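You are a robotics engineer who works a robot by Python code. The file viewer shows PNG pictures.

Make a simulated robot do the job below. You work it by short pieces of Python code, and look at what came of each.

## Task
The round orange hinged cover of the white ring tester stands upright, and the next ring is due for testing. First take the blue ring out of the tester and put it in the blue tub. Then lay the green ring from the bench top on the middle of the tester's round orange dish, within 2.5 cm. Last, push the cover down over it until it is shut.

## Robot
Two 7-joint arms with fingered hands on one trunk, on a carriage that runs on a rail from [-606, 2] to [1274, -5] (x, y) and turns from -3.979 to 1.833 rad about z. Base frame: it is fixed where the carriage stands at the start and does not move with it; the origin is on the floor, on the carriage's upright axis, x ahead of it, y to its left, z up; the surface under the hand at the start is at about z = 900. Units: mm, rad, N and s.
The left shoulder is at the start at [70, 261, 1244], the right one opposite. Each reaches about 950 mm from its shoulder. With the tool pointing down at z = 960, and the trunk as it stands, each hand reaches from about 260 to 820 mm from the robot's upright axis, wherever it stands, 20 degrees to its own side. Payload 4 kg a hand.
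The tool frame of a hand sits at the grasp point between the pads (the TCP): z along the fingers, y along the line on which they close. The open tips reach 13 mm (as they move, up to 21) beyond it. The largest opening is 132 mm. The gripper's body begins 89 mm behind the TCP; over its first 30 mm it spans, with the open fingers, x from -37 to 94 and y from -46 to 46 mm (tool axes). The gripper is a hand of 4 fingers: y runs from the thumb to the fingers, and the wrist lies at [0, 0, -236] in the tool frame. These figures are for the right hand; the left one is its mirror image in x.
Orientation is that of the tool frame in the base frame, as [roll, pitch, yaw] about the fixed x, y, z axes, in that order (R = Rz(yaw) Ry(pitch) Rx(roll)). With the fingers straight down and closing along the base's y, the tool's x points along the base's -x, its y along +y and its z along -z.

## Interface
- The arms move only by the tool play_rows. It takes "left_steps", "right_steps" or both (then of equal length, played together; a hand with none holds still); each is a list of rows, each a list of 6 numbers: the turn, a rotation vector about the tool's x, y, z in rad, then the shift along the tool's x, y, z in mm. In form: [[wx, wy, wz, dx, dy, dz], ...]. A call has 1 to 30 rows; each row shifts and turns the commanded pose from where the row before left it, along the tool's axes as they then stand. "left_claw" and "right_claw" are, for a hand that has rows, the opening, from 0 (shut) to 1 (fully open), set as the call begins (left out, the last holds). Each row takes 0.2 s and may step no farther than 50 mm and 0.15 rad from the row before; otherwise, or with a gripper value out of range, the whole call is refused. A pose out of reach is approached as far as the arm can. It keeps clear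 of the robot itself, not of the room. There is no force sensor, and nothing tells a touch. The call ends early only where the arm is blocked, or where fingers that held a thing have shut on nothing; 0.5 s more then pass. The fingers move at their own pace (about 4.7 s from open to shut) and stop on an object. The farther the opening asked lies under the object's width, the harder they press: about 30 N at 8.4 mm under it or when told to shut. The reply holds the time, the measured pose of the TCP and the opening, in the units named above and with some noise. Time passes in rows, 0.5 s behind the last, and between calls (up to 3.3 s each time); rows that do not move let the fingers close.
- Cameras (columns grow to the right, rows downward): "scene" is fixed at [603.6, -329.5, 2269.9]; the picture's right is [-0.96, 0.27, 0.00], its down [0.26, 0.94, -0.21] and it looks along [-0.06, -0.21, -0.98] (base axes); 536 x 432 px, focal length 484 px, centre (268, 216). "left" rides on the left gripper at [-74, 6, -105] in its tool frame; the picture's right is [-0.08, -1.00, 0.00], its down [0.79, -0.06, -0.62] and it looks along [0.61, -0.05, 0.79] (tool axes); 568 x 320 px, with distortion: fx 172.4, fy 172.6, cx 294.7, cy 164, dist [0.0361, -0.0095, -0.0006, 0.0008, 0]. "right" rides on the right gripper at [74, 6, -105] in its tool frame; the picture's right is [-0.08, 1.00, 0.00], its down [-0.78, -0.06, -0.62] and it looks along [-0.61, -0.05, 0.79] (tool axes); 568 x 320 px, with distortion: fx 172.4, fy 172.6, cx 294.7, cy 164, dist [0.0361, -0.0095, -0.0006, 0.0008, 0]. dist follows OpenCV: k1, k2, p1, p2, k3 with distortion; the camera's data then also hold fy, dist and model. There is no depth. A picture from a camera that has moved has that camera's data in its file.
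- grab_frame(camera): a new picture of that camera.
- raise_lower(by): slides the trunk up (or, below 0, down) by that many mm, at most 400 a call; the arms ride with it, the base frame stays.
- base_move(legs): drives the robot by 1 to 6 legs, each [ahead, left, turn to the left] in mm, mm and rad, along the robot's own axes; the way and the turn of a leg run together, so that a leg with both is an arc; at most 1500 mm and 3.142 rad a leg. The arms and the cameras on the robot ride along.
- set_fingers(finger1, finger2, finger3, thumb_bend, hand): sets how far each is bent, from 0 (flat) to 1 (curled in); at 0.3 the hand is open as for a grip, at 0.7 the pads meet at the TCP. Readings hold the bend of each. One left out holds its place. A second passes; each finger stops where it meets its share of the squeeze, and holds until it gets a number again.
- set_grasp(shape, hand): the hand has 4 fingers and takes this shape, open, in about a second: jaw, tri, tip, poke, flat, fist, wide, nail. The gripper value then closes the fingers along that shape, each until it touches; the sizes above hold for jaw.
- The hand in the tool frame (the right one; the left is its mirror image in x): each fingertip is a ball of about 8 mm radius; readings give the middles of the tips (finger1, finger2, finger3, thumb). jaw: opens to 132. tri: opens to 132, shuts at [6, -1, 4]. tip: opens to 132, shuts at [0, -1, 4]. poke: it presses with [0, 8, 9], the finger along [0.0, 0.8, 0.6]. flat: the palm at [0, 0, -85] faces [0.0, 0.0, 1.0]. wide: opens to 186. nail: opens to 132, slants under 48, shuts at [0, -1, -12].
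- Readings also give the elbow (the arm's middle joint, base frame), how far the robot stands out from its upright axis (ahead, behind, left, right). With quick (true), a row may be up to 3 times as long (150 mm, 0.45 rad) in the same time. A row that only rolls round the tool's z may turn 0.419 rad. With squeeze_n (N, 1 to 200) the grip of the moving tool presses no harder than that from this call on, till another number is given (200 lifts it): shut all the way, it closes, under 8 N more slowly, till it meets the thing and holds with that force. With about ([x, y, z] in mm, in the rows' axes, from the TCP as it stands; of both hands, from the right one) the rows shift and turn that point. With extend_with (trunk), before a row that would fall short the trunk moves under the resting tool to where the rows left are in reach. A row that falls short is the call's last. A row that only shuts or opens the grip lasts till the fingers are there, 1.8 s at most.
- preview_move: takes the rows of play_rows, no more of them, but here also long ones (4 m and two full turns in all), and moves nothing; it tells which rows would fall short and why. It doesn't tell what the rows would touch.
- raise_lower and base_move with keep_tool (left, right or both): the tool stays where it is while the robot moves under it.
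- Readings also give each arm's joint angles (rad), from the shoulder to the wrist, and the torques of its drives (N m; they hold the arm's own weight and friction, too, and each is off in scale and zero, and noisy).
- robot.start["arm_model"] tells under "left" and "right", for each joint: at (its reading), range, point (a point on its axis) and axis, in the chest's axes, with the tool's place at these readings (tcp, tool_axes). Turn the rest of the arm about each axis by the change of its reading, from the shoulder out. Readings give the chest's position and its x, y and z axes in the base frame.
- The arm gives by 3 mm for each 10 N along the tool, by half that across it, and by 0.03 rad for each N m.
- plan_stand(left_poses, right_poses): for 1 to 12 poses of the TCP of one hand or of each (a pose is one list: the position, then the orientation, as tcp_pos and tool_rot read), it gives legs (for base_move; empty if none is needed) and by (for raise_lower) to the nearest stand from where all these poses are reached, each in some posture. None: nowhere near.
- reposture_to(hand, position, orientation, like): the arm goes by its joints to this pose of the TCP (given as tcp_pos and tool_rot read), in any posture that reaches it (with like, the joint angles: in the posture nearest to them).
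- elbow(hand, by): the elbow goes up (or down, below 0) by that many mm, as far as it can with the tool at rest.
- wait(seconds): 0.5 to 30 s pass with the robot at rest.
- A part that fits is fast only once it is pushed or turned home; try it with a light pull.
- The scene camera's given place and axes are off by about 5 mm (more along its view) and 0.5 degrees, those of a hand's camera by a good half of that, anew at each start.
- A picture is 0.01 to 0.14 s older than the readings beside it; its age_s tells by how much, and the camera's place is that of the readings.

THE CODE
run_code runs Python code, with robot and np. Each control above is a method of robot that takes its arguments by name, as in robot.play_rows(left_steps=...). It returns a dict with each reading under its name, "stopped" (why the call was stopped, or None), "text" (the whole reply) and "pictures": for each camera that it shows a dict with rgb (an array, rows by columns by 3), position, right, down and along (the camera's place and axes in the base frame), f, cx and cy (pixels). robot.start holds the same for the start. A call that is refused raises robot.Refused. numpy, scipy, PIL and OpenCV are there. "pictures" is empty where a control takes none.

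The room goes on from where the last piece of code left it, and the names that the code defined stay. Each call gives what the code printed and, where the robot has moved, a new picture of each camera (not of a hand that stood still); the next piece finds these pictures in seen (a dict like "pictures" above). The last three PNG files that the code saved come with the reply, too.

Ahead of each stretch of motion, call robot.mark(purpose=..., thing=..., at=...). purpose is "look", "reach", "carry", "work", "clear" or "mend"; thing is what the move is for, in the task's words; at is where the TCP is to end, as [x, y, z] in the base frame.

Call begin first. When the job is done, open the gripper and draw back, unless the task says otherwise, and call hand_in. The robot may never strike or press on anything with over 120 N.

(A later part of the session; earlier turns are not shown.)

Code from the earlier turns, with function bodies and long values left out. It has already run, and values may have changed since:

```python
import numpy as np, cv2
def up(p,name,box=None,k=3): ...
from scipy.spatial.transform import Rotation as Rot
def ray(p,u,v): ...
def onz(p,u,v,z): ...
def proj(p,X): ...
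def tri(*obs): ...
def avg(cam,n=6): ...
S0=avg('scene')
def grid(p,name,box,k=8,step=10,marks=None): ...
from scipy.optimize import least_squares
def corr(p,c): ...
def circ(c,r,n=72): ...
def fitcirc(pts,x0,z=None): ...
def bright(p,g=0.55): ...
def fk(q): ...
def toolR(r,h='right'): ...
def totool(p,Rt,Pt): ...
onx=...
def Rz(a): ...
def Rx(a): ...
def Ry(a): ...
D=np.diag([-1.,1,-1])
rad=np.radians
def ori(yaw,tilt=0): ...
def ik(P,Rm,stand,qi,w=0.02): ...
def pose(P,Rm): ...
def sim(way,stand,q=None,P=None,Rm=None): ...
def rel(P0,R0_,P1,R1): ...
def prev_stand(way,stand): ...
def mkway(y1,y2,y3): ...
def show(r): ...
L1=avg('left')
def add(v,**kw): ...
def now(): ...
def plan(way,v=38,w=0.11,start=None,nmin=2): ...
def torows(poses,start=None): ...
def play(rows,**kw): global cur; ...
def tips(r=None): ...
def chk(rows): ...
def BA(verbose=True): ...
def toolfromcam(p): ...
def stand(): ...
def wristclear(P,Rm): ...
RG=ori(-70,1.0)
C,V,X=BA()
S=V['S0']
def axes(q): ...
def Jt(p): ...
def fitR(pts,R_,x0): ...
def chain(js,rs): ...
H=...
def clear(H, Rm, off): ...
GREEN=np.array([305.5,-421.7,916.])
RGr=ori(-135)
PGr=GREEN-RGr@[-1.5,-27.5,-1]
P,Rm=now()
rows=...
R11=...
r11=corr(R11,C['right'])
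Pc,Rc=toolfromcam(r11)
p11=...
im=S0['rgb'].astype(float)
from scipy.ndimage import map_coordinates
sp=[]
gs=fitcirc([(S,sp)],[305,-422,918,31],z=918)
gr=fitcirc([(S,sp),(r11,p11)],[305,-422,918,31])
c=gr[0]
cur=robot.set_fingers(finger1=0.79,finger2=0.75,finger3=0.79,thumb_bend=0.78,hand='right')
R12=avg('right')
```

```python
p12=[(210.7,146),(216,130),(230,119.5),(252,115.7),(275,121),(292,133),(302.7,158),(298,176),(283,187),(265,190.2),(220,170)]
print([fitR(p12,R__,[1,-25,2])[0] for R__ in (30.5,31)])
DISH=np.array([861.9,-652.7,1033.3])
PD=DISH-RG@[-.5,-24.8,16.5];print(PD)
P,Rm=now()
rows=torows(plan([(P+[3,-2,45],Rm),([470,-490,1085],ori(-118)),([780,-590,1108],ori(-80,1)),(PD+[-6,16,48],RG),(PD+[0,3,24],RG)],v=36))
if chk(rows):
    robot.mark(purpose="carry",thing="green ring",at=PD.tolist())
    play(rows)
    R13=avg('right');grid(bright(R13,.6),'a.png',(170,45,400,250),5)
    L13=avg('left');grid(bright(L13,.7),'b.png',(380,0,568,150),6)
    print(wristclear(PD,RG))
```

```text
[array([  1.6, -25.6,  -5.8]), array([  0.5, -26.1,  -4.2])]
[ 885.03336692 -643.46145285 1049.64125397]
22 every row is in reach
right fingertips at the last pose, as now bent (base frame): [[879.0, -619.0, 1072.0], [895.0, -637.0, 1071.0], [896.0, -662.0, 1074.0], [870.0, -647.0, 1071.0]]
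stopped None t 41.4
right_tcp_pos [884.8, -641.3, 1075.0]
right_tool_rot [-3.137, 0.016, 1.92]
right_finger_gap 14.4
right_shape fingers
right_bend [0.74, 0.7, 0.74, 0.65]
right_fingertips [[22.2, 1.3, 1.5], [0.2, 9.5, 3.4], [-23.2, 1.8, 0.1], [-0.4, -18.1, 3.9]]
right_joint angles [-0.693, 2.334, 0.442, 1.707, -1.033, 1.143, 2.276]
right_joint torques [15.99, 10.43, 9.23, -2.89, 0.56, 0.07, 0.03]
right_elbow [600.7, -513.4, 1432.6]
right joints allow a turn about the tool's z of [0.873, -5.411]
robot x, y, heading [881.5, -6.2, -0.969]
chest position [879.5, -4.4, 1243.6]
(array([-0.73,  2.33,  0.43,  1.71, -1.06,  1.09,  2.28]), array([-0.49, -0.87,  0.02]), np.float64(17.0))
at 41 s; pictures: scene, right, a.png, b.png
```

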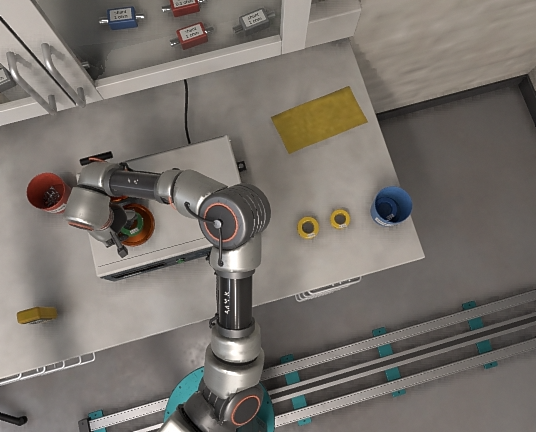

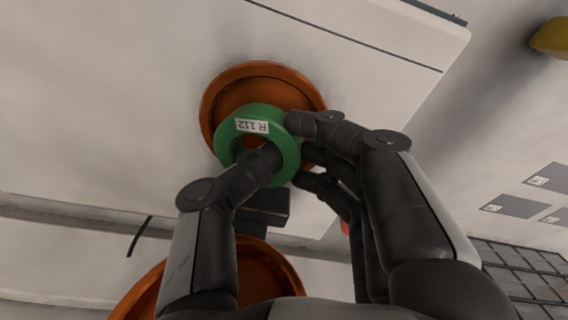

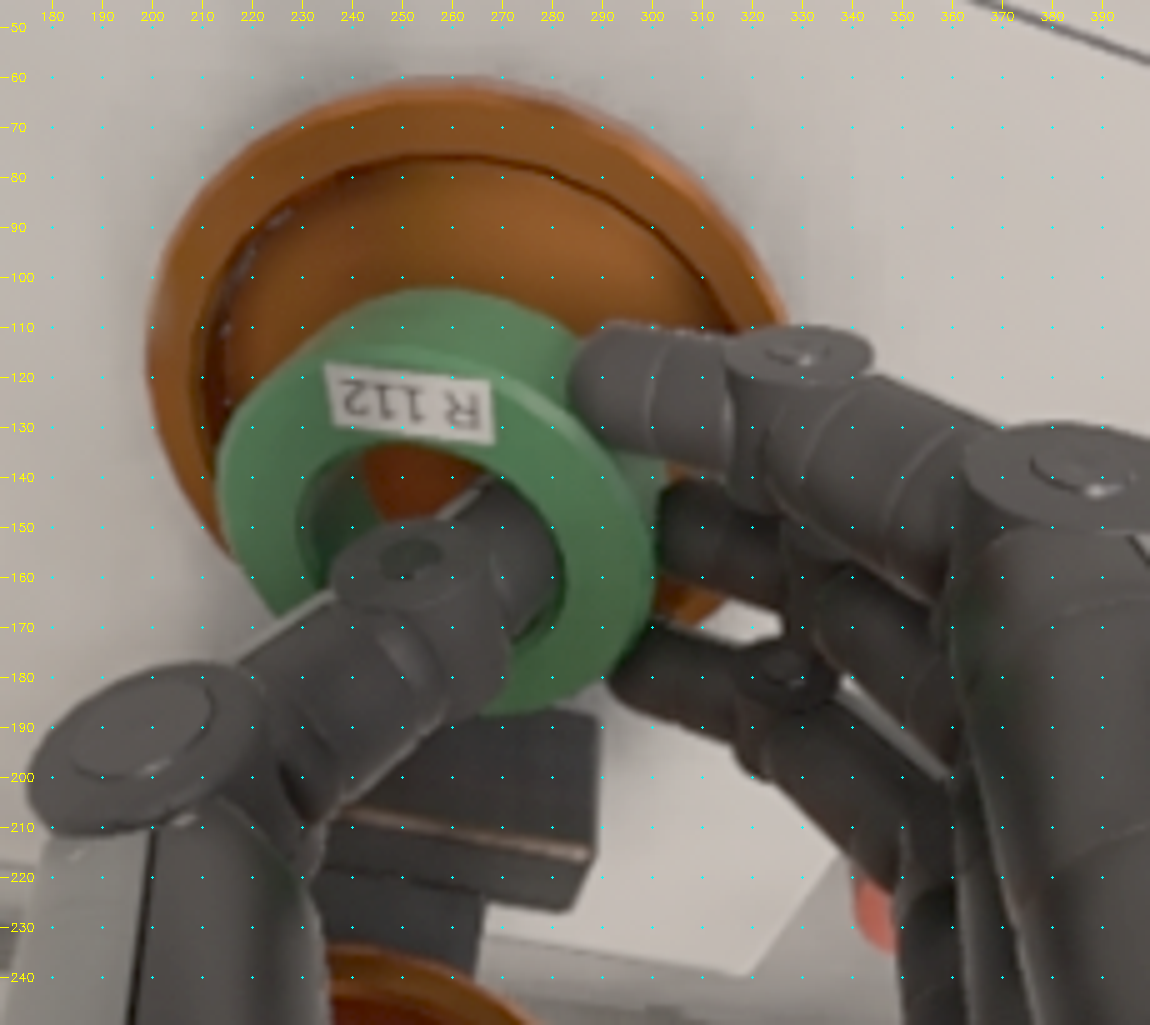

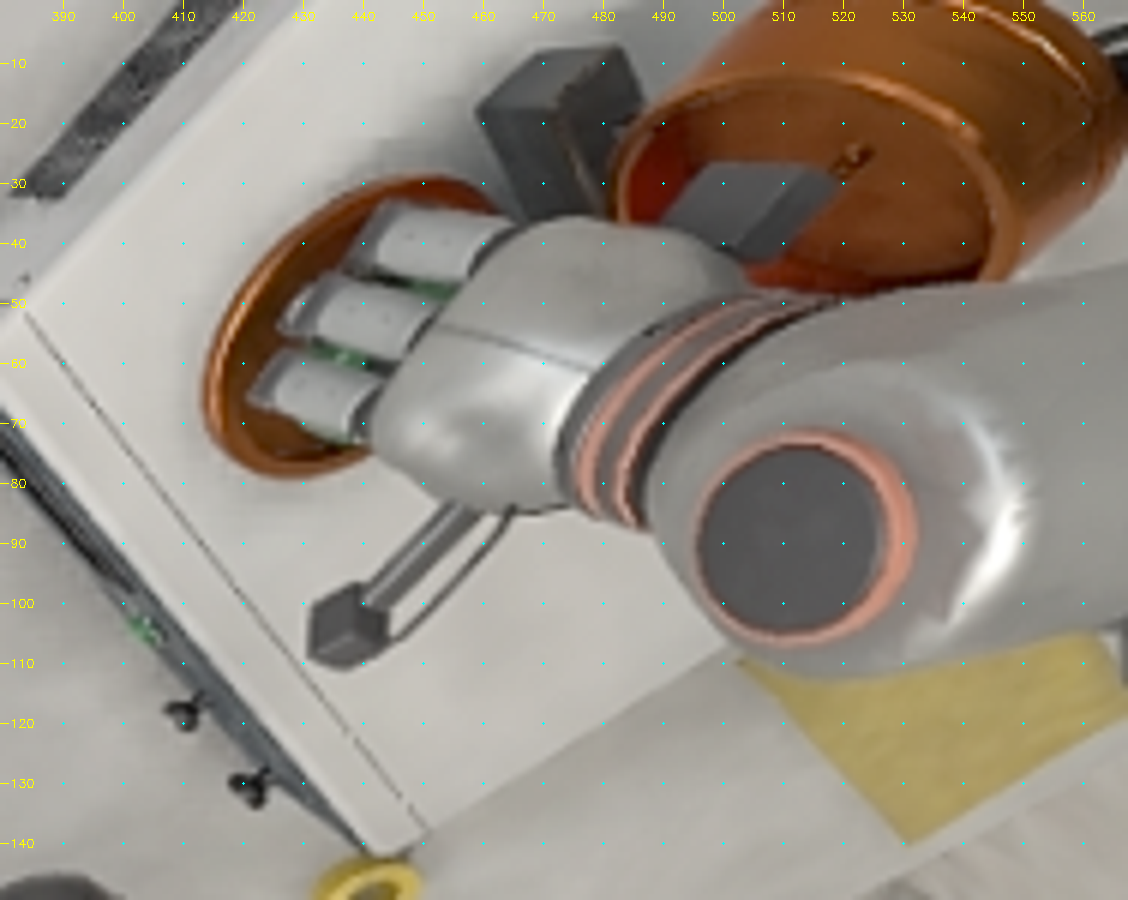

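```python
Pc,Rc=toolfromcam(corr(R13,C['right']));Pm=(Pc+now()[0])/2
dt_=Rc.T@(DISH-Pm);print(Pc,dt_)
mv=dt_-[0,-24.3,17.5];print(mv)
robot.mark(purpose="carry",thing="green ring",at=(Pm+Rc@mv).tolist())
play([[0,0,0,*(mv*f).tolist()] for f in (.25,.3,.22,.14,.09)])
if cur['stopped'] is None and cur['right_tcp_pos'][2]<1056:
    robot.mark(purpose="clear",thing="green ring",at=cur['right_tcp_pos'])
    cur=robot.set_fingers(finger1=0.715,finger2=0.672,finger3=0.715,thumb_bend=0.625,hand='right');show(cur)
R14=avg('right');grid(bright(R14,.6),'a.png',(170,45,400,250),5)
```

```text
[ 885.91150493 -641.01339743 1074.13320757] [ -2.13316758 -25.64235088  41.52435615]
[-2.13316758 -1.34235088 24.02435615]
stopped None t 42.6
right_tcp_pos [884.0, -644.0, 1050.5]
right_tool_rot [-3.131, 0.017, 1.92]
right_finger_gap 14.1
right_shape fingers
right_bend [0.74, 0.7, 0.74, 0.65]
right_fingertips [[22.2, 1.3, 1.5], [0.2, 9.5, 3.4], [-23.2, 1.8, 0.1], [-0.1, -16.7, 3.5]]
right_joint angles [-0.733, 2.339, 0.426, 1.707, -1.051, 1.093, 2.281]
right_joint torques [14.93, 10.84, 8.3, -2.77, 0.52, 0.08, 0.04]
right_elbow [603.0, -520.3, 1425.8]
right joints allow a turn about the tool's z of [0.873, -5.411]
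robot x, y, heading [881.5, -6.2, -0.969]
chest position [879.5, -4.1, 1243.6]
stopped None t 43.8
right_tcp_pos [884.1, -644.5, 1050.0]
right_tool_rot [-3.133, 0.018, 1.92]
right_finger_gap 20.8
right_shape fingers
right_bend [0.72, 0.67, 0.71, 0.62]
right_fingertips [[22.3, 4.8, 3.0], [0.6, 13.9, 3.9], [-23.3, 5.6, 3.6], [-0.1, -23.0, 2.7]]
right_joint angles [-0.735, 2.339, 0.426, 1.707, -1.051, 1.091, 2.279]
right_joint torques [15.26, 10.88, 9.12, -2.37, 0.65, 0.0, 0.04]
right_elbow [605.8, -522.8, 1423.5]
robot x, y, heading [881.6, -6.2, -0.969]
chest position [879.3, -4.2, 1243.5]
at 44 s; pictures: scene, right, a.png
```

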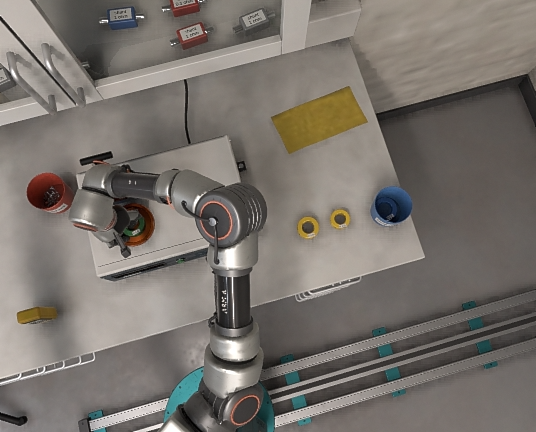

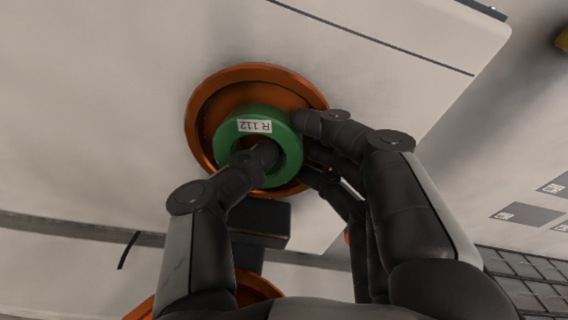

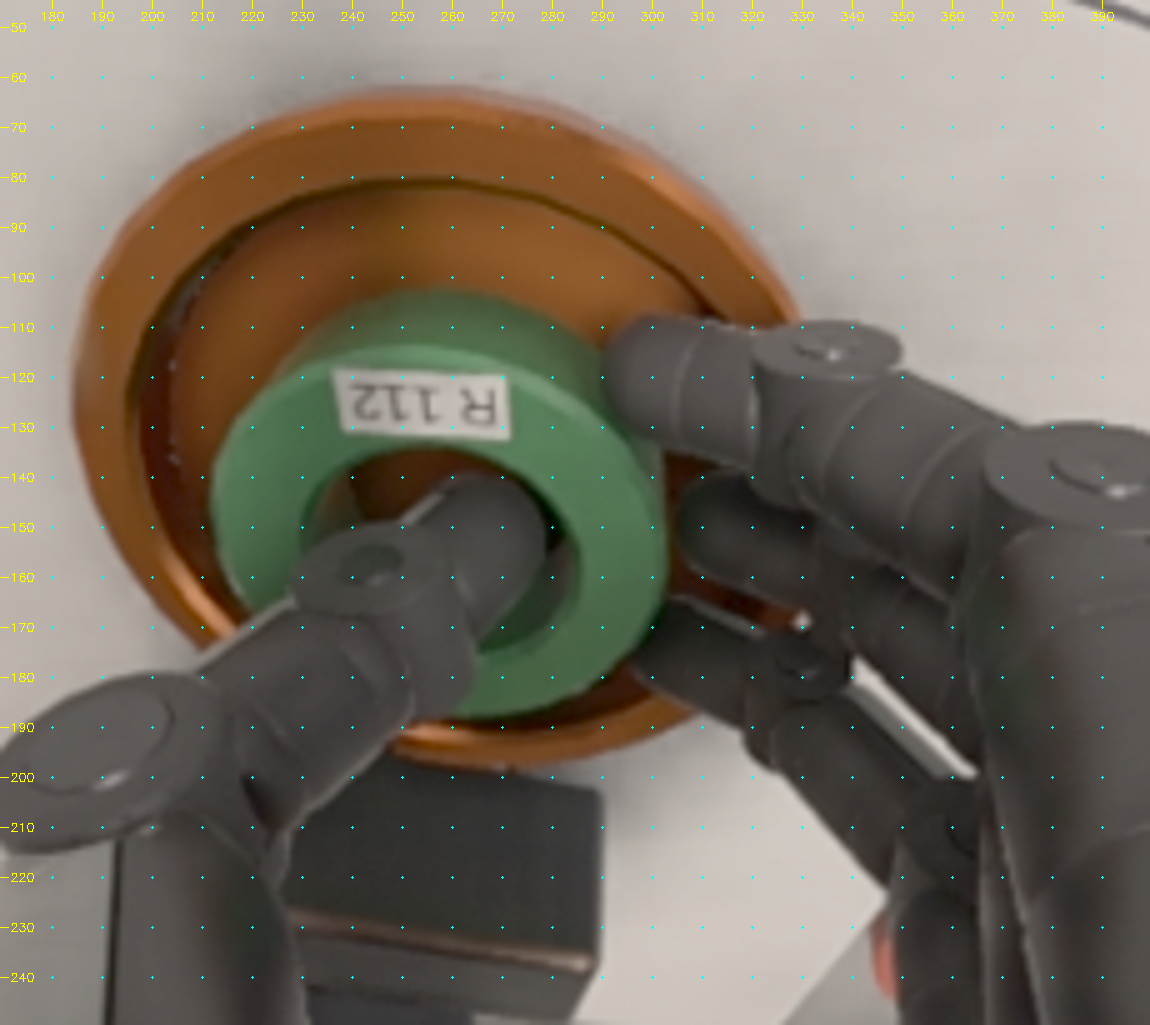

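```python
def circ3(c,r,th,n=360):
    t=np.linspace(0,2*np.pi,n,endpoint=False);return np.array(c)+np.stack([r*np.cos(t),r*np.sin(t),0*t],1)@Rx(th).T
def fit3(pts,x0):
    def f(x):
        r=[]
        for p,uv in pts:
            P=proj(p,circ3(x[:3],x[3],x[4],720))
            for q in uv:
                i=np.argmin(np.linalg.norm(P-q,axis=1)); t=P[(i+1)%720]-P[i-1]; t/=np.linalg.norm(t);e=np.array(q)-P[i]; r.append(t[0]*e[1]-t[1]*e[0])
        return r
    s_=least_squares(f,x0,diff_step=1e-4);return s_.x,np.round(s_.fun,1)
inner=[(V['L1'],[(484.3,33),(489,21.5),(500,15),(514,14),(530,18.5),(541,27),(545.3,37),(541,48),(530,53.5),(517,54.3),(503,51.5),(491,44.5)]),
(V['R2'],[(243,260),(247,236),(258,215),(275,201),(303,194),(330,200),(350,217),(363,241),(367.5,265),(364,292),(249,292)]),
(S,[(91.3,193),(96,186),(106,181.5),(118,180),(129,182),(134.5,186.5),(129,194),(117,198.7),(104,199.3),(95,197.3)])]
cv_,res=fit3(inner,[862,-706,1161,50,rad(98)]);print(cv_,np.degrees(cv_[4]),res)
def hinge(c_open,th,c_closed):
    R2_=Rx(th)[1:,1:];return np.linalg.solve(np.eye(2)-R2_,np.array(c_open)-R2_@np.array(c_closed))
for zc in (1040,1042):
    hg=hinge(cv_[1:3],cv_[4],[-652.7,zc]);hb=Rx(-cv_[4])[1:,1:]@(np.array([-765.2,1246.2])-hg);print(zc,'hinge',hg,'bar rel',hb,'bar closed',hb+hg)
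print('stem base',tri((S,103.5,169),(V['R1'],292.3,210)))
grid(bright(L1,.7),'a.png',(440,0,568,80),9,marks=proj(V['L1'],np.r_[circ3(cv_[:3],cv_[3],cv_[4],90),circ3(cv_[:3]+Rx(cv_[4])@[0,0,32],57,cv_[4],90)]))
grid(bright(S0,.6),'b.png',(70,140,150,210),12,marks=proj(S,np.r_[circ3(cv_[:3],cv_[3],cv_[4],90),circ3(cv_[:3]+Rx(cv_[4])@[0,0,32],57,cv_[4],90)]))
```

```text
[ 861.83682554 -713.03081963 1158.32138017   49.3829941     1.724908  ] 98.82994826660278 [-0.1  0.3 -0.1  0.2  0.3  0.1 -0.4 -0.8 -0.5  0.1  0.2  0.2  0.7  0.
 -1.  -0.7 -0.  -0.4  0.5  0.8  0.2 -1.1  0.7  0.   0.2 -0.1  0.1  0.4
 -0.   0.5  0.3  0.5  0.1]
1040 hinge [-733.54543991 1073.31947905] bar rel [175.69063928   4.74183149] bar closed [-557.85480063 1078.06131054]
1042 hinge [-732.68878949 1074.31947905] bar rel [174.83398886   5.74183149] bar closed [-557.85480063 1080.06131054]
stem base (array([ 860.5, -751.3, 1207.9]), [0.4, 0.4])
at 44 s; pictures: a.png, b.png
```

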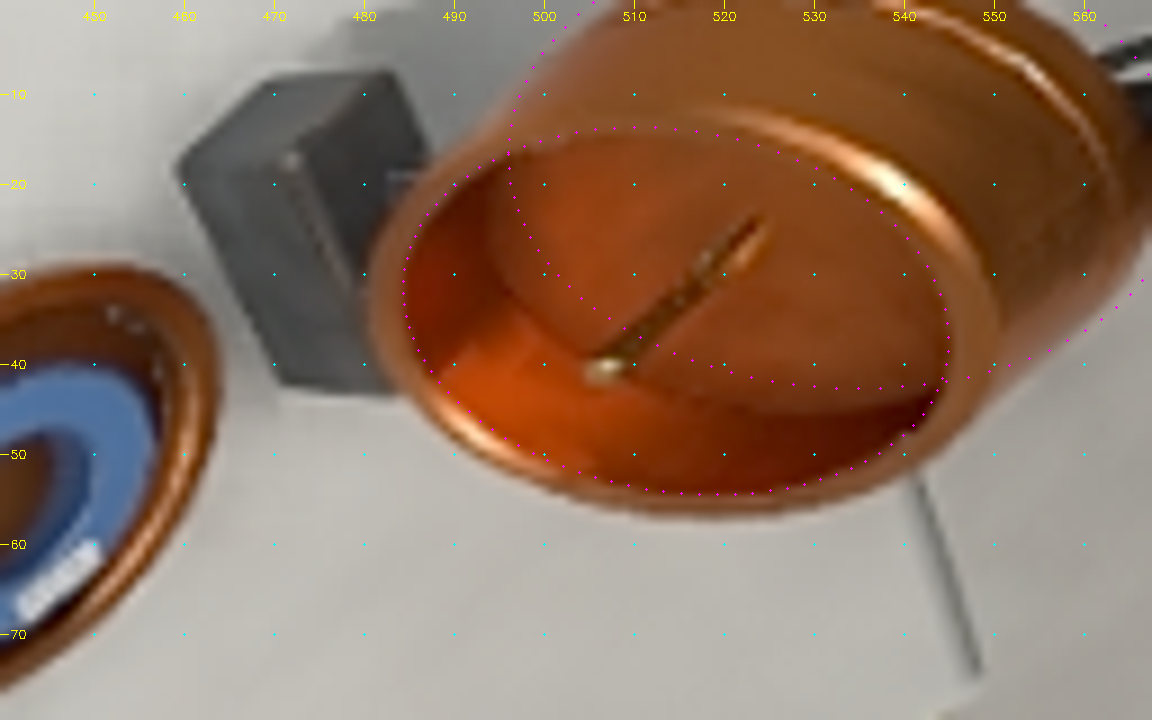

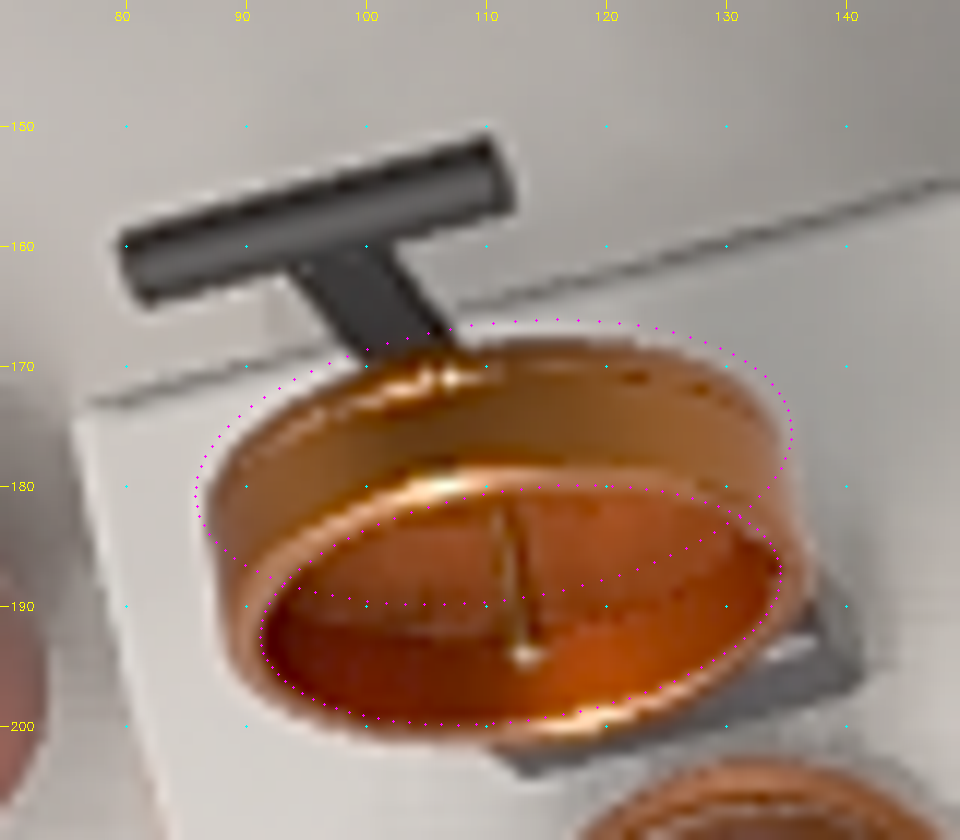

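```python
def ony(p,u,v,y):
    o,d=ray(p,u,v);return o+d*(y-o[1])/d[1]
for a,b in [((80.5,90),(82,106)),((51.5,97),(53.5,113))]:
    q_=ony(S,*a,-806);print('cab handle',q_.round(),onz(S,*b,q_[2]).round())
HG=np.array([862,-733,1074.5]);BAR=np.array([862,-765.2,1246.2]);TH0=rad(99.3)
barrel=Rx(-TH0)@(BAR-HG);print(barrel)
F1=np.array([23,5,3.])
def pushpose(th,gap=0,yaw=-90):
    ph=20+24*th/TH0;Rm=ori(yaw,ph);al=rad(90-ph)-th
    a=min(al,rad(12))
    u=-20*np.cos(a)-(17.5+gap)*np.sin(a);n=-20*np.sin(a)+(17.5+gap)*np.cos(a)
    tip=HG+Rx(th)@(barrel+[0,u,n]);return tip-Rm@F1,Rm
P,Rm=now();Ph,Rh=pushpose(TH0,5);print(Ph)
wayA=[(P+[0,0,28],Rm),([872,-640,1150],ori(-76,10)),([860,-682,1262],ori(-86,32)),([857,-755,1298],ori(-90,43)),(Ph+[0,14,18],Rh),(Ph,Rh)]
posesA=plan(wayA,v=26,w=.09)
posesB=[pushpose(t) for t in np.linspace(TH0,0,21)]
def clearances(poses):
    q=np.array(cur['right_joint angles'])
    for P,Rm in poses:
        q,e,J=ik(np.array(P)+[0,4,0],Rm,stand(),q);J=J-[0,4,0];A,_,_=axes(q);a=-A[5]
        ymin=(J[5]+103*a)[1]-42*np.sqrt(1-a[1]**2)
        Hw=H[:96,:3]@Rm.T+P;db=(np.linalg.norm(Hw[:,1:]-BAR[1:],axis=1)-H[:96,3]-7.5).min()
        print(np.round(P),'q',q.round(2),round(e,1),'wrist ymin',round(ymin),'z',round((J[5]+103*a)[2]),'box',(P+Rm@[-62,0,-130]).round(),'bar',round(db))
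clearances(posesA+posesB[4::4])
chk(torows(posesA+posesB[2::2]))
```

```text
cab handle [ 807. -806. 1463.] [ 810. -775. 1463.]
cab handle [ 859. -806. 1464.] [ 861. -775. 1464.]
[  0.         174.64676955   4.02937798]
[ 857.         -809.73915321 1265.57817925]
[ 884. -644. 1058.] q [-0.71  2.33  0.43  1.71 -1.05  1.11  2.28] 0.0 wrist ymin -750 z 1296 box [ 906. -700. 1189.] bar 124
[ 884. -644. 1075.] q [-0.69  2.33  0.43  1.7  -1.03  1.14  2.27] 0.0 wrist ymin -750 z 1313 box [ 906. -700. 1206.] bar 114
[ 882. -644. 1100.] q [-0.61  2.34  0.42  1.73 -1.05  1.16  2.32] 0.0 wrist ymin -738 z 1342 box [ 901. -694. 1234.] bar 106
[ 877. -641. 1125.] q [-0.54  2.33  0.41  1.76 -1.07  1.18  2.38] 0.0 wrist ymin -724 z 1370 box [ 894. -685. 1261.] bar 104
[ 872. -640. 1149.] q [-0.46  2.34  0.4   1.79 -1.09  1.2   2.44] 0.0 wrist ymin -710 z 1398 box [ 887. -677. 1287.] bar 106
[ 869. -642. 1174.] q [-0.39  2.35  0.39  1.81 -1.13  1.2   2.5 ] 0.0 wrist ymin -694 z 1426 box [ 881. -669. 1315.] bar 103
[ 866. -649. 1200.] q [-0.33  2.36  0.39  1.82 -1.16  1.2   2.55] 0.0 wrist ymin -683 z 1453 box [ 876. -665. 1342.] bar 88
[ 864. -659. 1224.] q [-0.28  2.38  0.38  1.82 -1.2   1.2   2.59] 0.0 wrist ymin -674 z 1478 box [ 871. -663. 1368.] bar 71
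[ 861. -670. 1246.] q [-0.24  2.4   0.38  1.81 -1.23  1.2   2.64] 0.0 wrist ymin -668 z 1499 box [ 867. -664. 1390.] bar 58
[ 860. -683. 1263.] q [-0.22  2.42  0.37  1.8  -1.28  1.18  2.68] 0.0 wrist ymin -664 z 1514 box [ 864. -666. 1406.] bar 50
[ 859. -702. 1278.] q [-0.22  2.43  0.37  1.76 -1.32  1.16  2.69] 0.0 wrist ymin -669 z 1526 box [ 861. -676. 1420.] bar 44
[ 858. -726. 1291.] q [-0.23  2.44  0.36  1.72 -1.35  1.13  2.69] 0.0 wrist ymin -680 z 1534 box [ 859. -692. 1431.] bar 40
[ 857. -751. 1298.] q [-0.25  2.45  0.36  1.68 -1.4   1.09  2.71] 0.0 wrist ymin -692 z 1536 box [ 857. -709. 1436.] bar 30
[ 857. -776. 1294.] q [-0.3   2.45  0.35  1.62 -1.42  1.06  2.7 ] 0.0 wrist ymin -712 z 1529 box [ 857. -731. 1431.] bar 15
[ 857. -797. 1283.] q [-0.35  2.44  0.35  1.58 -1.44  1.02  2.68] 0.0 wrist ymin -731 z 1517 box [ 857. -751. 1420.] bar 9
[ 857. -806. 1272.] q [-0.38  2.44  0.35  1.56 -1.45  1.    2.69] 0.0 wrist ymin -741 z 1506 box [ 857. -760. 1408.] bar 7
[ 857. -810. 1266.] q [-0.39  2.44  0.34  1.56 -1.46  0.99  2.69] 0.0 wrist ymin -744 z 1500 box [ 857. -764. 1402.] bar 5
[ 857. -747. 1259.] q [-0.29  2.43  0.34  1.71 -1.4   1.07  2.75] 0.0 wrist ymin -701 z 1502 box [ 857. -713. 1399.] bar 3
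[ 857. -691. 1236.] q [-0.24  2.42  0.33  1.85 -1.36  1.1   2.82] 0.0 wrist ymin -664 z 1486 box [ 857. -669. 1378.] bar 37
[ 857. -646. 1198.] q [-0.24  2.4   0.33  1.97 -1.34  1.1   2.91] 0.0 wrist ymin -639 z 1453 box [ 857. -636. 1342.] bar 89
[ 857. -616. 1154.] q [-0.25  2.46  0.24  2.06 -1.29  0.99  2.95] 0.0 wrist ymin -628 z 1411 box [ 857. -618. 1298.] bar 133
[ 857. -602. 1102.] q [-0.33  2.52  0.15  2.08 -1.25  0.84  2.95] 0.4 wrist ymin -634 z 1359 box [ 857. -616. 1246.] bar 160
27 every row is in reach
right fingertips at the last pose, as now bent (base frame): [[863.0, -581.0, 1091.0], [872.0, -603.0, 1098.0], [863.0, -624.0, 1106.0], [835.0, -602.0, 1099.0]]
at 44 s; pictures: scene
```

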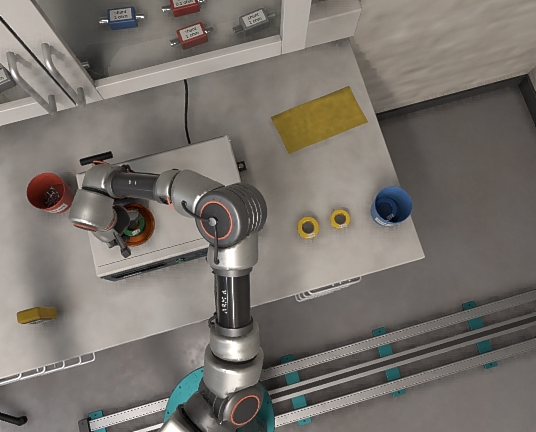

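```python
def pushpose(th,gap=0):
    k=th/TH0;ph=20+26*k;Rm=ori(-78-12*min(1,max(0,k*1.6)),ph);al=rad(90-ph)-th
    a=min(al,rad(12))
    u=-20*np.cos(a)-(17.5+gap)*np.sin(a);n=-20*np.sin(a)+(17.5+gap)*np.cos(a)
    tip=HG+Rx(th)@(barrel+[0,u,n]);return tip-Rm@F1,Rm
P,Rm=now();Ph,Rh=pushpose(TH0,6)
wayA=[(P+[0,0,28],Rm),([872,-640,1150],ori(-76,10)),([860,-682,1262],ori(-86,33)),([857,-757,1298],ori(-90,45)),(Ph+[0,12,19],Rh),(Ph,Rh)]
rows=torows(plan(wayA,v=26,w=.09))
if chk(rows):
    robot.mark(purpose="reach",thing="cover",at=Ph.tolist())
    play(rows);print(Ph,tips())
    R15=avg('right');grid(bright(R15,.6),'a.png',(170,0,420,230),5)
    L15=avg('left');grid(bright(L15,.7),'b.png',(400,0,568,110),7)
```

```text
17 every row is in reach
right fingertips at the last pose, as now bent (base frame): [[863.0, -796.0, 1248.0], [872.0, -812.0, 1264.0], [863.0, -828.0, 1281.0], [835.0, -812.0, 1265.0]]
stopped None t 47.6
right_tcp_pos [857.8, -812.1, 1267.2]
right_tool_rot [3.141, 0.798, 1.572]
right_finger_gap 21.8
right_shape fingers
right_bend [0.71, 0.67, 0.71, 0.62]
right_fingertips [[23.0, 6.2, 4.0], [0.1, 12.4, 4.7], [-22.5, 6.1, 2.9], [-0.1, -23.0, 2.7]]
right_joint angles [-0.429, 2.374, 0.463, 1.571, -1.573, 1.061, 2.73]
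right_joint torques [14.29, 12.49, 8.84, -3.6, 0.0, -0.12, 0.01]
right_elbow [581.6, -465.1, 1486.4]
right joints allow a turn about the tool's z of [0.175, -5.585]
robot x, y, heading [881.5, -6.2, -0.969]
chest position [879.4, -4.2, 1243.2]
[ 857.         -809.73039083 1267.84010842] [[ 864.  -798.9 1247.9]
 [ 870.2 -815.4 1263.9]
 [ 863.9 -829.9 1281.3]
 [ 834.8 -814.1 1265.4]]
at 48 s; pictures: scene, right, a.png, b.png
```

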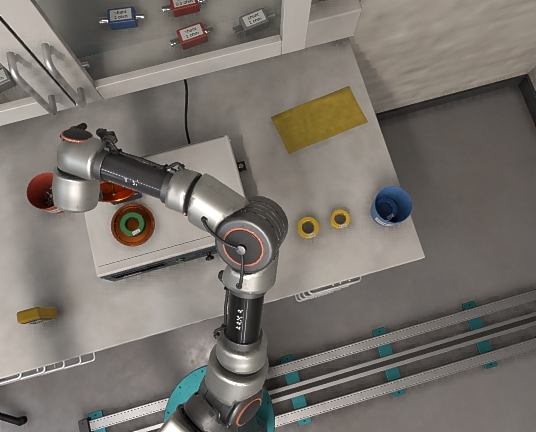

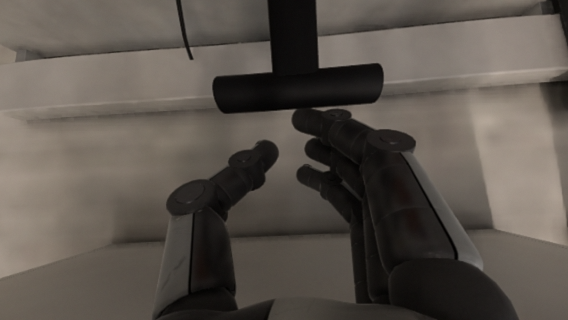

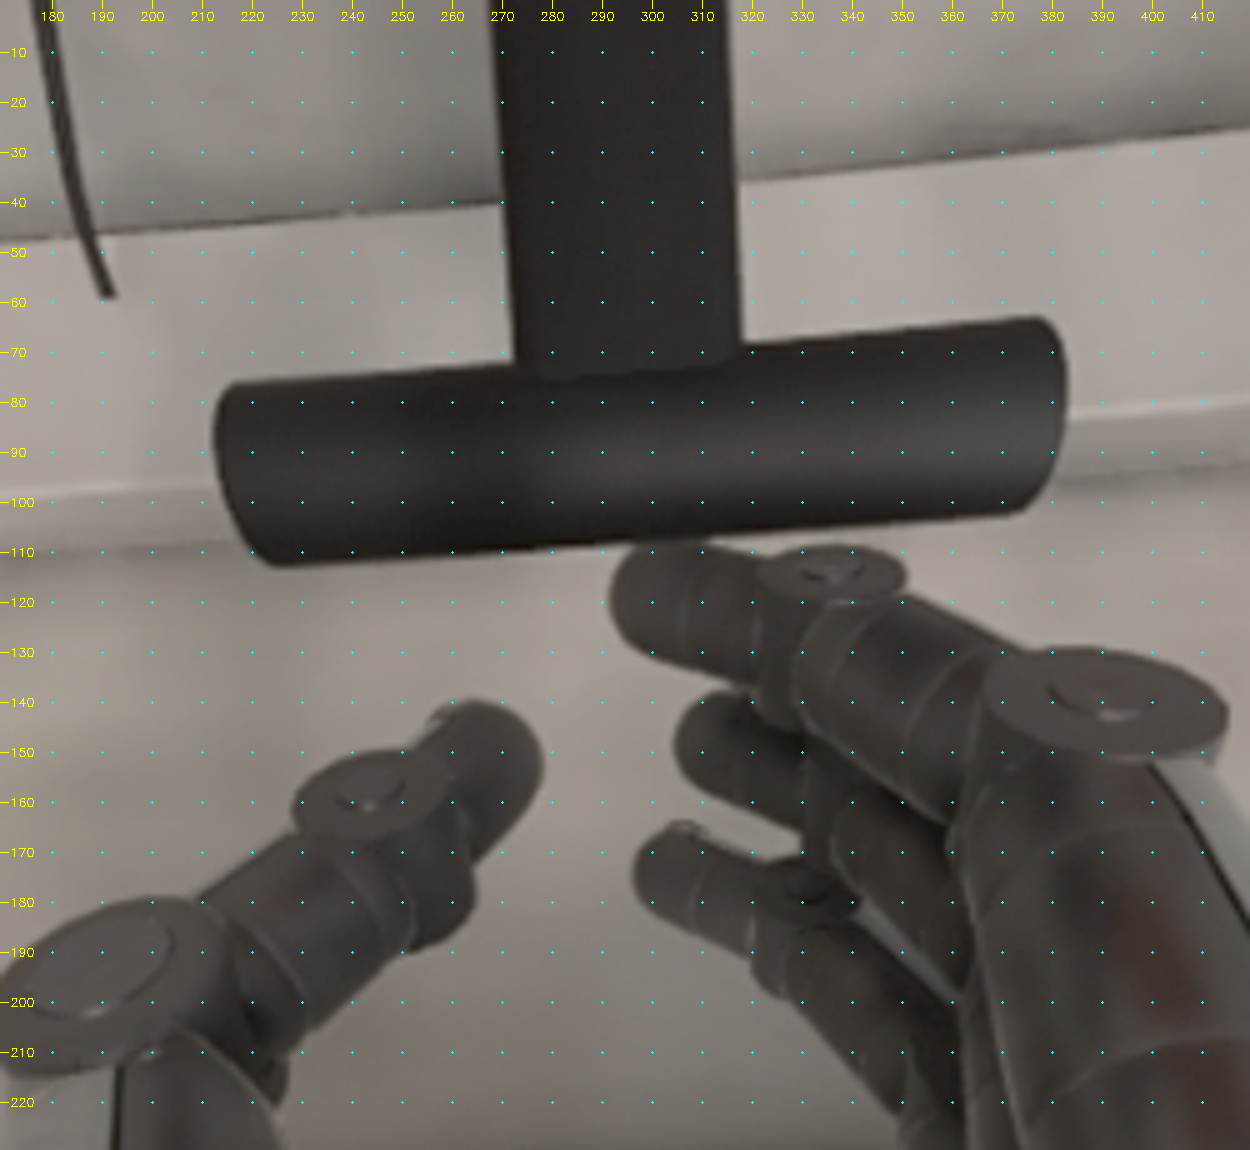

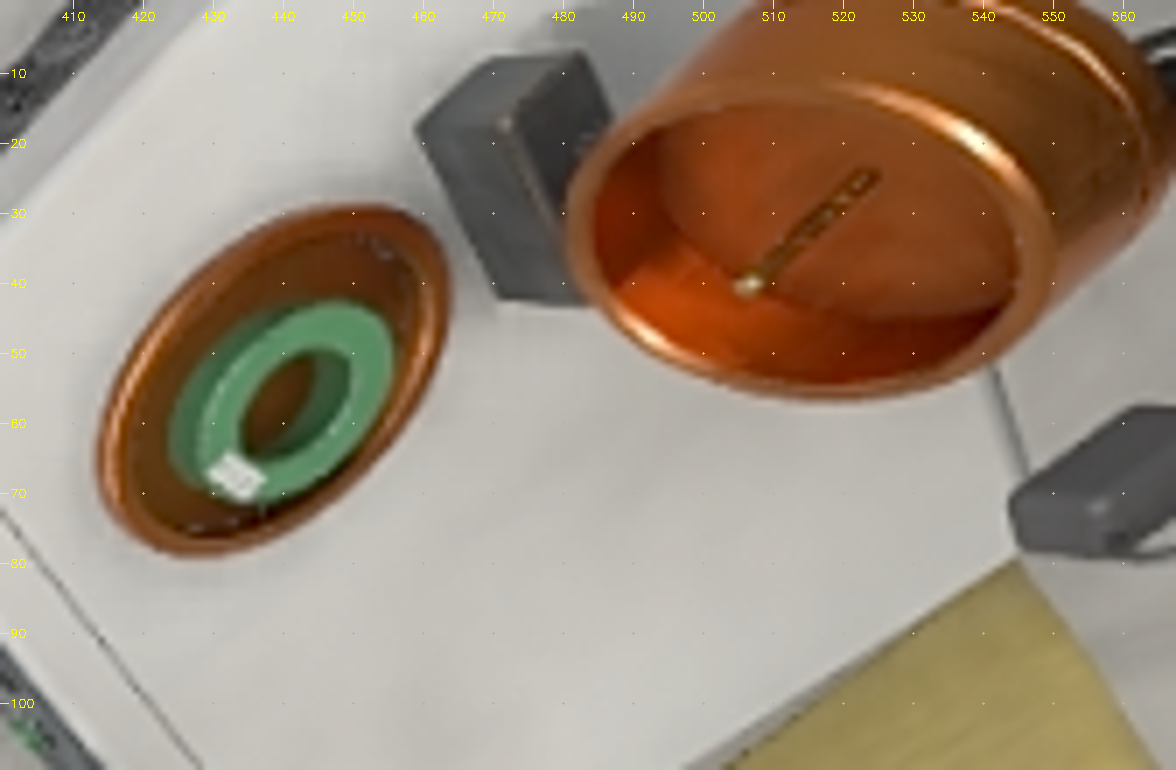

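```python
S15=avg('scene');grid(bright(S15,.7),'a.png',(100,190,165,255),14)
im=S15['rgb'].astype(float);msk=((im[...,1]>im[...,0]+15)|(im.min(2)>150));yy,xx=np.mgrid[:432,:536];msk&=np.hypot(xx-132,yy-224)<17
cx_,cy_=xx[msk].mean(),yy[msk].mean();print('green top',cx_,cy_,onz(S,cx_,cy_,1053),tri((S,cx_,cy_),(corr(L15,C['left']),442,57.3)))
r15=corr(R15,C['right']);Pc,Rc=toolfromcam(r15);print(Pc)
print(tri((S,111.5,153.8),(V['R1'],277,222.3),(r15,220,95)),tri((S,80.5,162),(V['R1'],302.6,230.7),(r15,376,83)),proj(r15,[X['h1'],X['h2']]))
```

```text
green top 131.47692307692307 222.9653846153846 [ 860.1637168  -652.30059569 1053.        ] (array([ 860.1, -652.9, 1053.9]), [0.8, 0.8])
[ 858.60330977 -810.63775749 1267.88586693]
(array([ 827. , -765.2, 1246.5]), [0.2, 0.2, 0.2]) (array([ 897. , -765. , 1246.5]), [0.4, 0.7, 0.3]) [[221.15861211  94.71080905]
 [377.09057568  82.11319941]]
at 48 s; pictures: a.png
```

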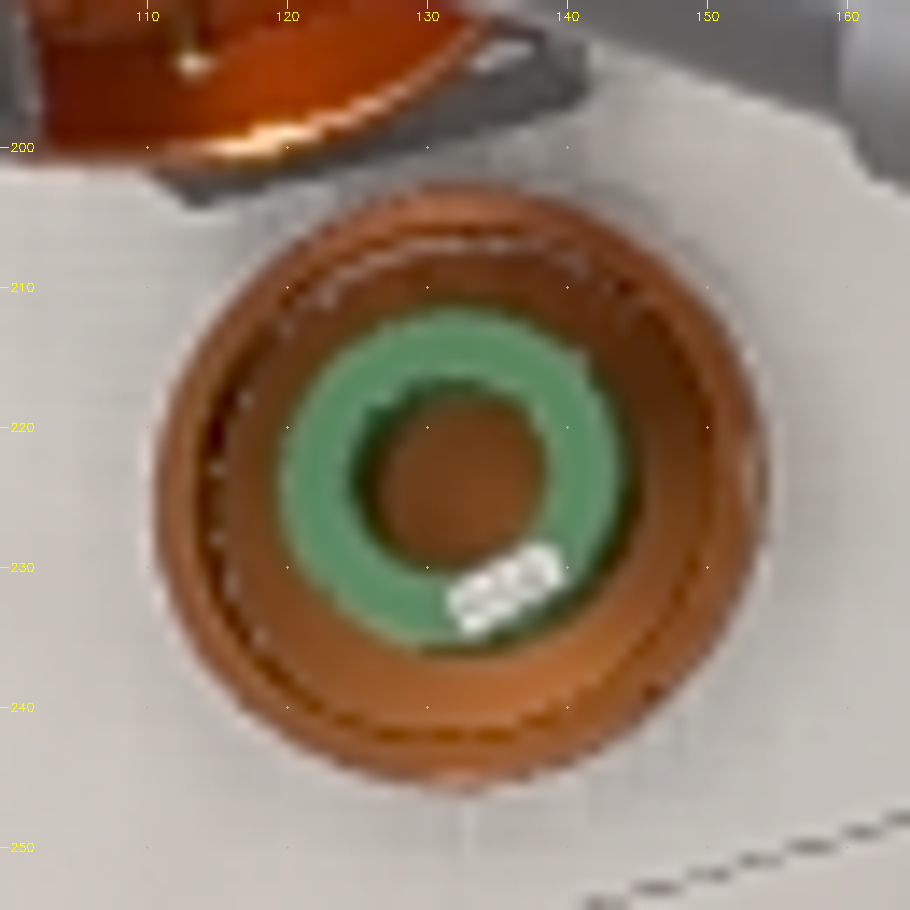

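```python
st=((Pc+now()[0])/2,Rot.from_matrix([Rc,now()[1]]).mean().as_matrix())
n=20;sp_=np.minimum(1,np.minimum(np.arange(n)+1.5,np.arange(n)[::-1]+1)/4.);ths=TH0-(TH0-rad(4))*np.cumsum(sp_)/sp_.sum()
poses=[pushpose(TH0,0.5)]+[pushpose(t) for t in ths]
rows=torows(poses,st)
if chk(rows):
    robot.mark(purpose="work",thing="cover",at=pushpose(0)[0].tolist())
    play(rows);print(poses[-1][0],tips())
    R16=avg('right');grid(bright(R16,.6),'a.png',(150,0,440,250),4)
    L16=avg('left');grid(bright(L16,.7),'b.png',(380,0,520,120),8)
```

```text
21 every row is in reach
right fingertips at the last pose, as now bent (base frame): [[864.0, -582.0, 1100.0], [875.0, -602.0, 1106.0], [872.0, -624.0, 1117.0], [840.0, -608.0, 1111.0]]
stopped None t 52.3
right_tcp_pos [860.6, -603.0, 1113.5]
right_tool_rot [-3.066, 0.364, 1.781]
right_finger_gap 23.2
right_shape fingers
right_bend [0.7, 0.67, 0.71, 0.62]
right_fingertips [[22.5, 7.6, 3.4], [0.1, 12.4, 4.7], [-22.5, 6.1, 2.9], [-0.1, -23.0, 2.7]]
right_joint angles [-0.443, 2.293, 0.447, 2.075, -1.431, 1.131, 2.864]
right_joint torques [11.65, 10.74, 7.94, -2.67, 0.38, 0.09, -0.06]
right_elbow [557.5, -474.5, 1461.7]
right joints allow a turn about the tool's z of [0.175, -5.76]
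robot x, y, heading [881.5, -6.2, -0.969]
chest position [879.3, -4.2, 1243.7]
[ 861.57353408 -603.99449882 1113.26323172] [[ 863.7 -582.3 1101.8]
 [ 872.7 -602.4 1108.2]
 [ 871.  -623.5 1118.4]
 [ 838.1 -608.3 1112.6]]
at 52 s; pictures: scene, right, a.png, b.png
```

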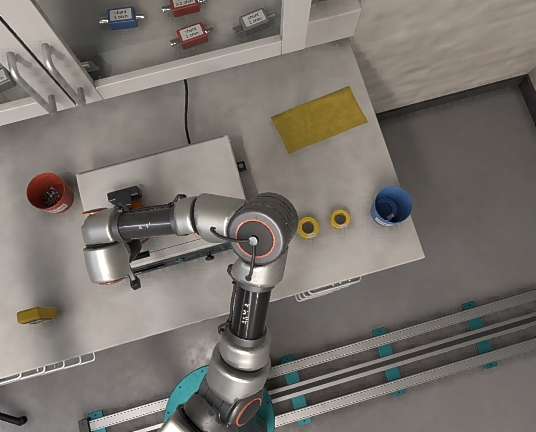

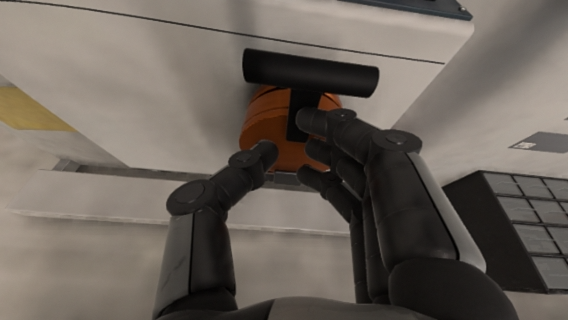

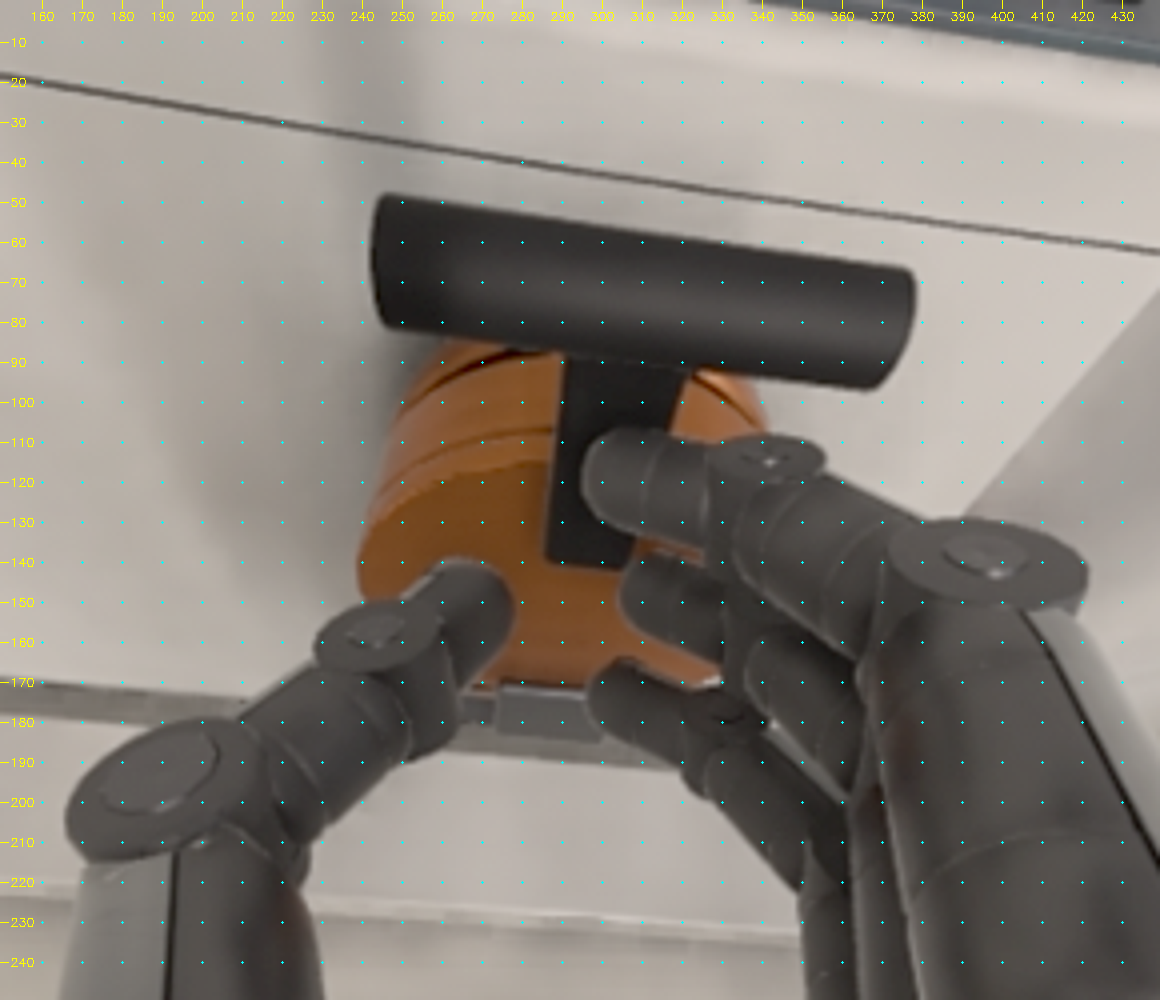

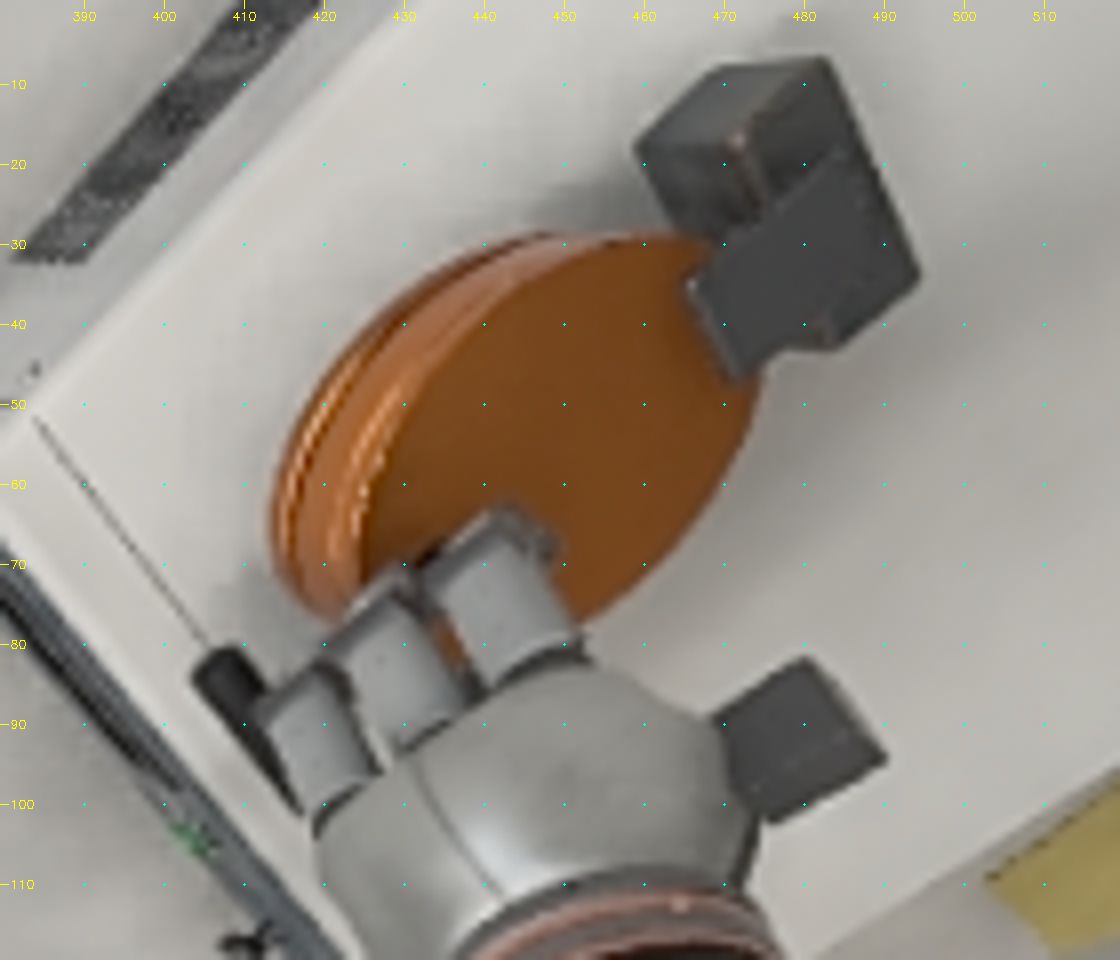

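```python
r16=corr(R16,C['right'])
b1,b2=onx(r16,249,65,827),onx(r16,369,82.5,897);print(b1,b2)
dz=float(np.clip((b1[2]+b2[2])/2-1077,4,14))*152/175+3.5;print(dz)
Rm=now()[1];mv=Rm.T@[0,1,-dz]
robot.mark(purpose="work",thing="cover",at=(now()[0]+[0,1,-dz]).tolist())
z0=now()[0][2]
play([[0,0,0,*(mv*f).tolist()] for f in (.3,.3,.22,.18)]);print('asked',z0-dz,tips())
R17=avg('right');grid(bright(R17,.6),'a.png',(220,30,400,180),7)
L17=avg('left');grid(bright(L17,.7),'b.png',(380,0,520,120),8)
```

```text
[ 827.  -563.5 1077.9] [ 897.  -558.5 1087.7]
8.537714285714443
stopped None t 53.6
right_tcp_pos [861.6, -602.6, 1104.2]
right_tool_rot [-3.066, 0.364, 1.781]
right_finger_gap 21.4
right_shape fingers
right_bend [0.71, 0.67, 0.71, 0.62]
right_fingertips [[23.5, 5.8, 3.6], [0.1, 12.4, 4.7], [-22.5, 6.1, 2.9], [-0.1, -23.0, 2.7]]
right_joint angles [-0.461, 2.3, 0.443, 2.08, -1.447, 1.114, 2.885]
right_joint torques [10.69, 11.31, 7.5, -2.42, 0.24, 0.11, 0.01]
right_elbow [561.9, -477.5, 1461.7]
right joints allow a turn about the tool's z of [0.175, -5.76]
robot x, y, heading [881.6, -6.2, -0.969]
chest position [877.9, -3.1, 1243.6]
asked 1104.9622857142856 [[ 862.7 -581.4 1092.1]
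 [ 873.7 -602.  1098.9]
 [ 872.  -623.1 1109.1]
 [ 839.1 -607.9 1103.3]]
at 54 s; pictures: scene, right, a.png, b.png
```

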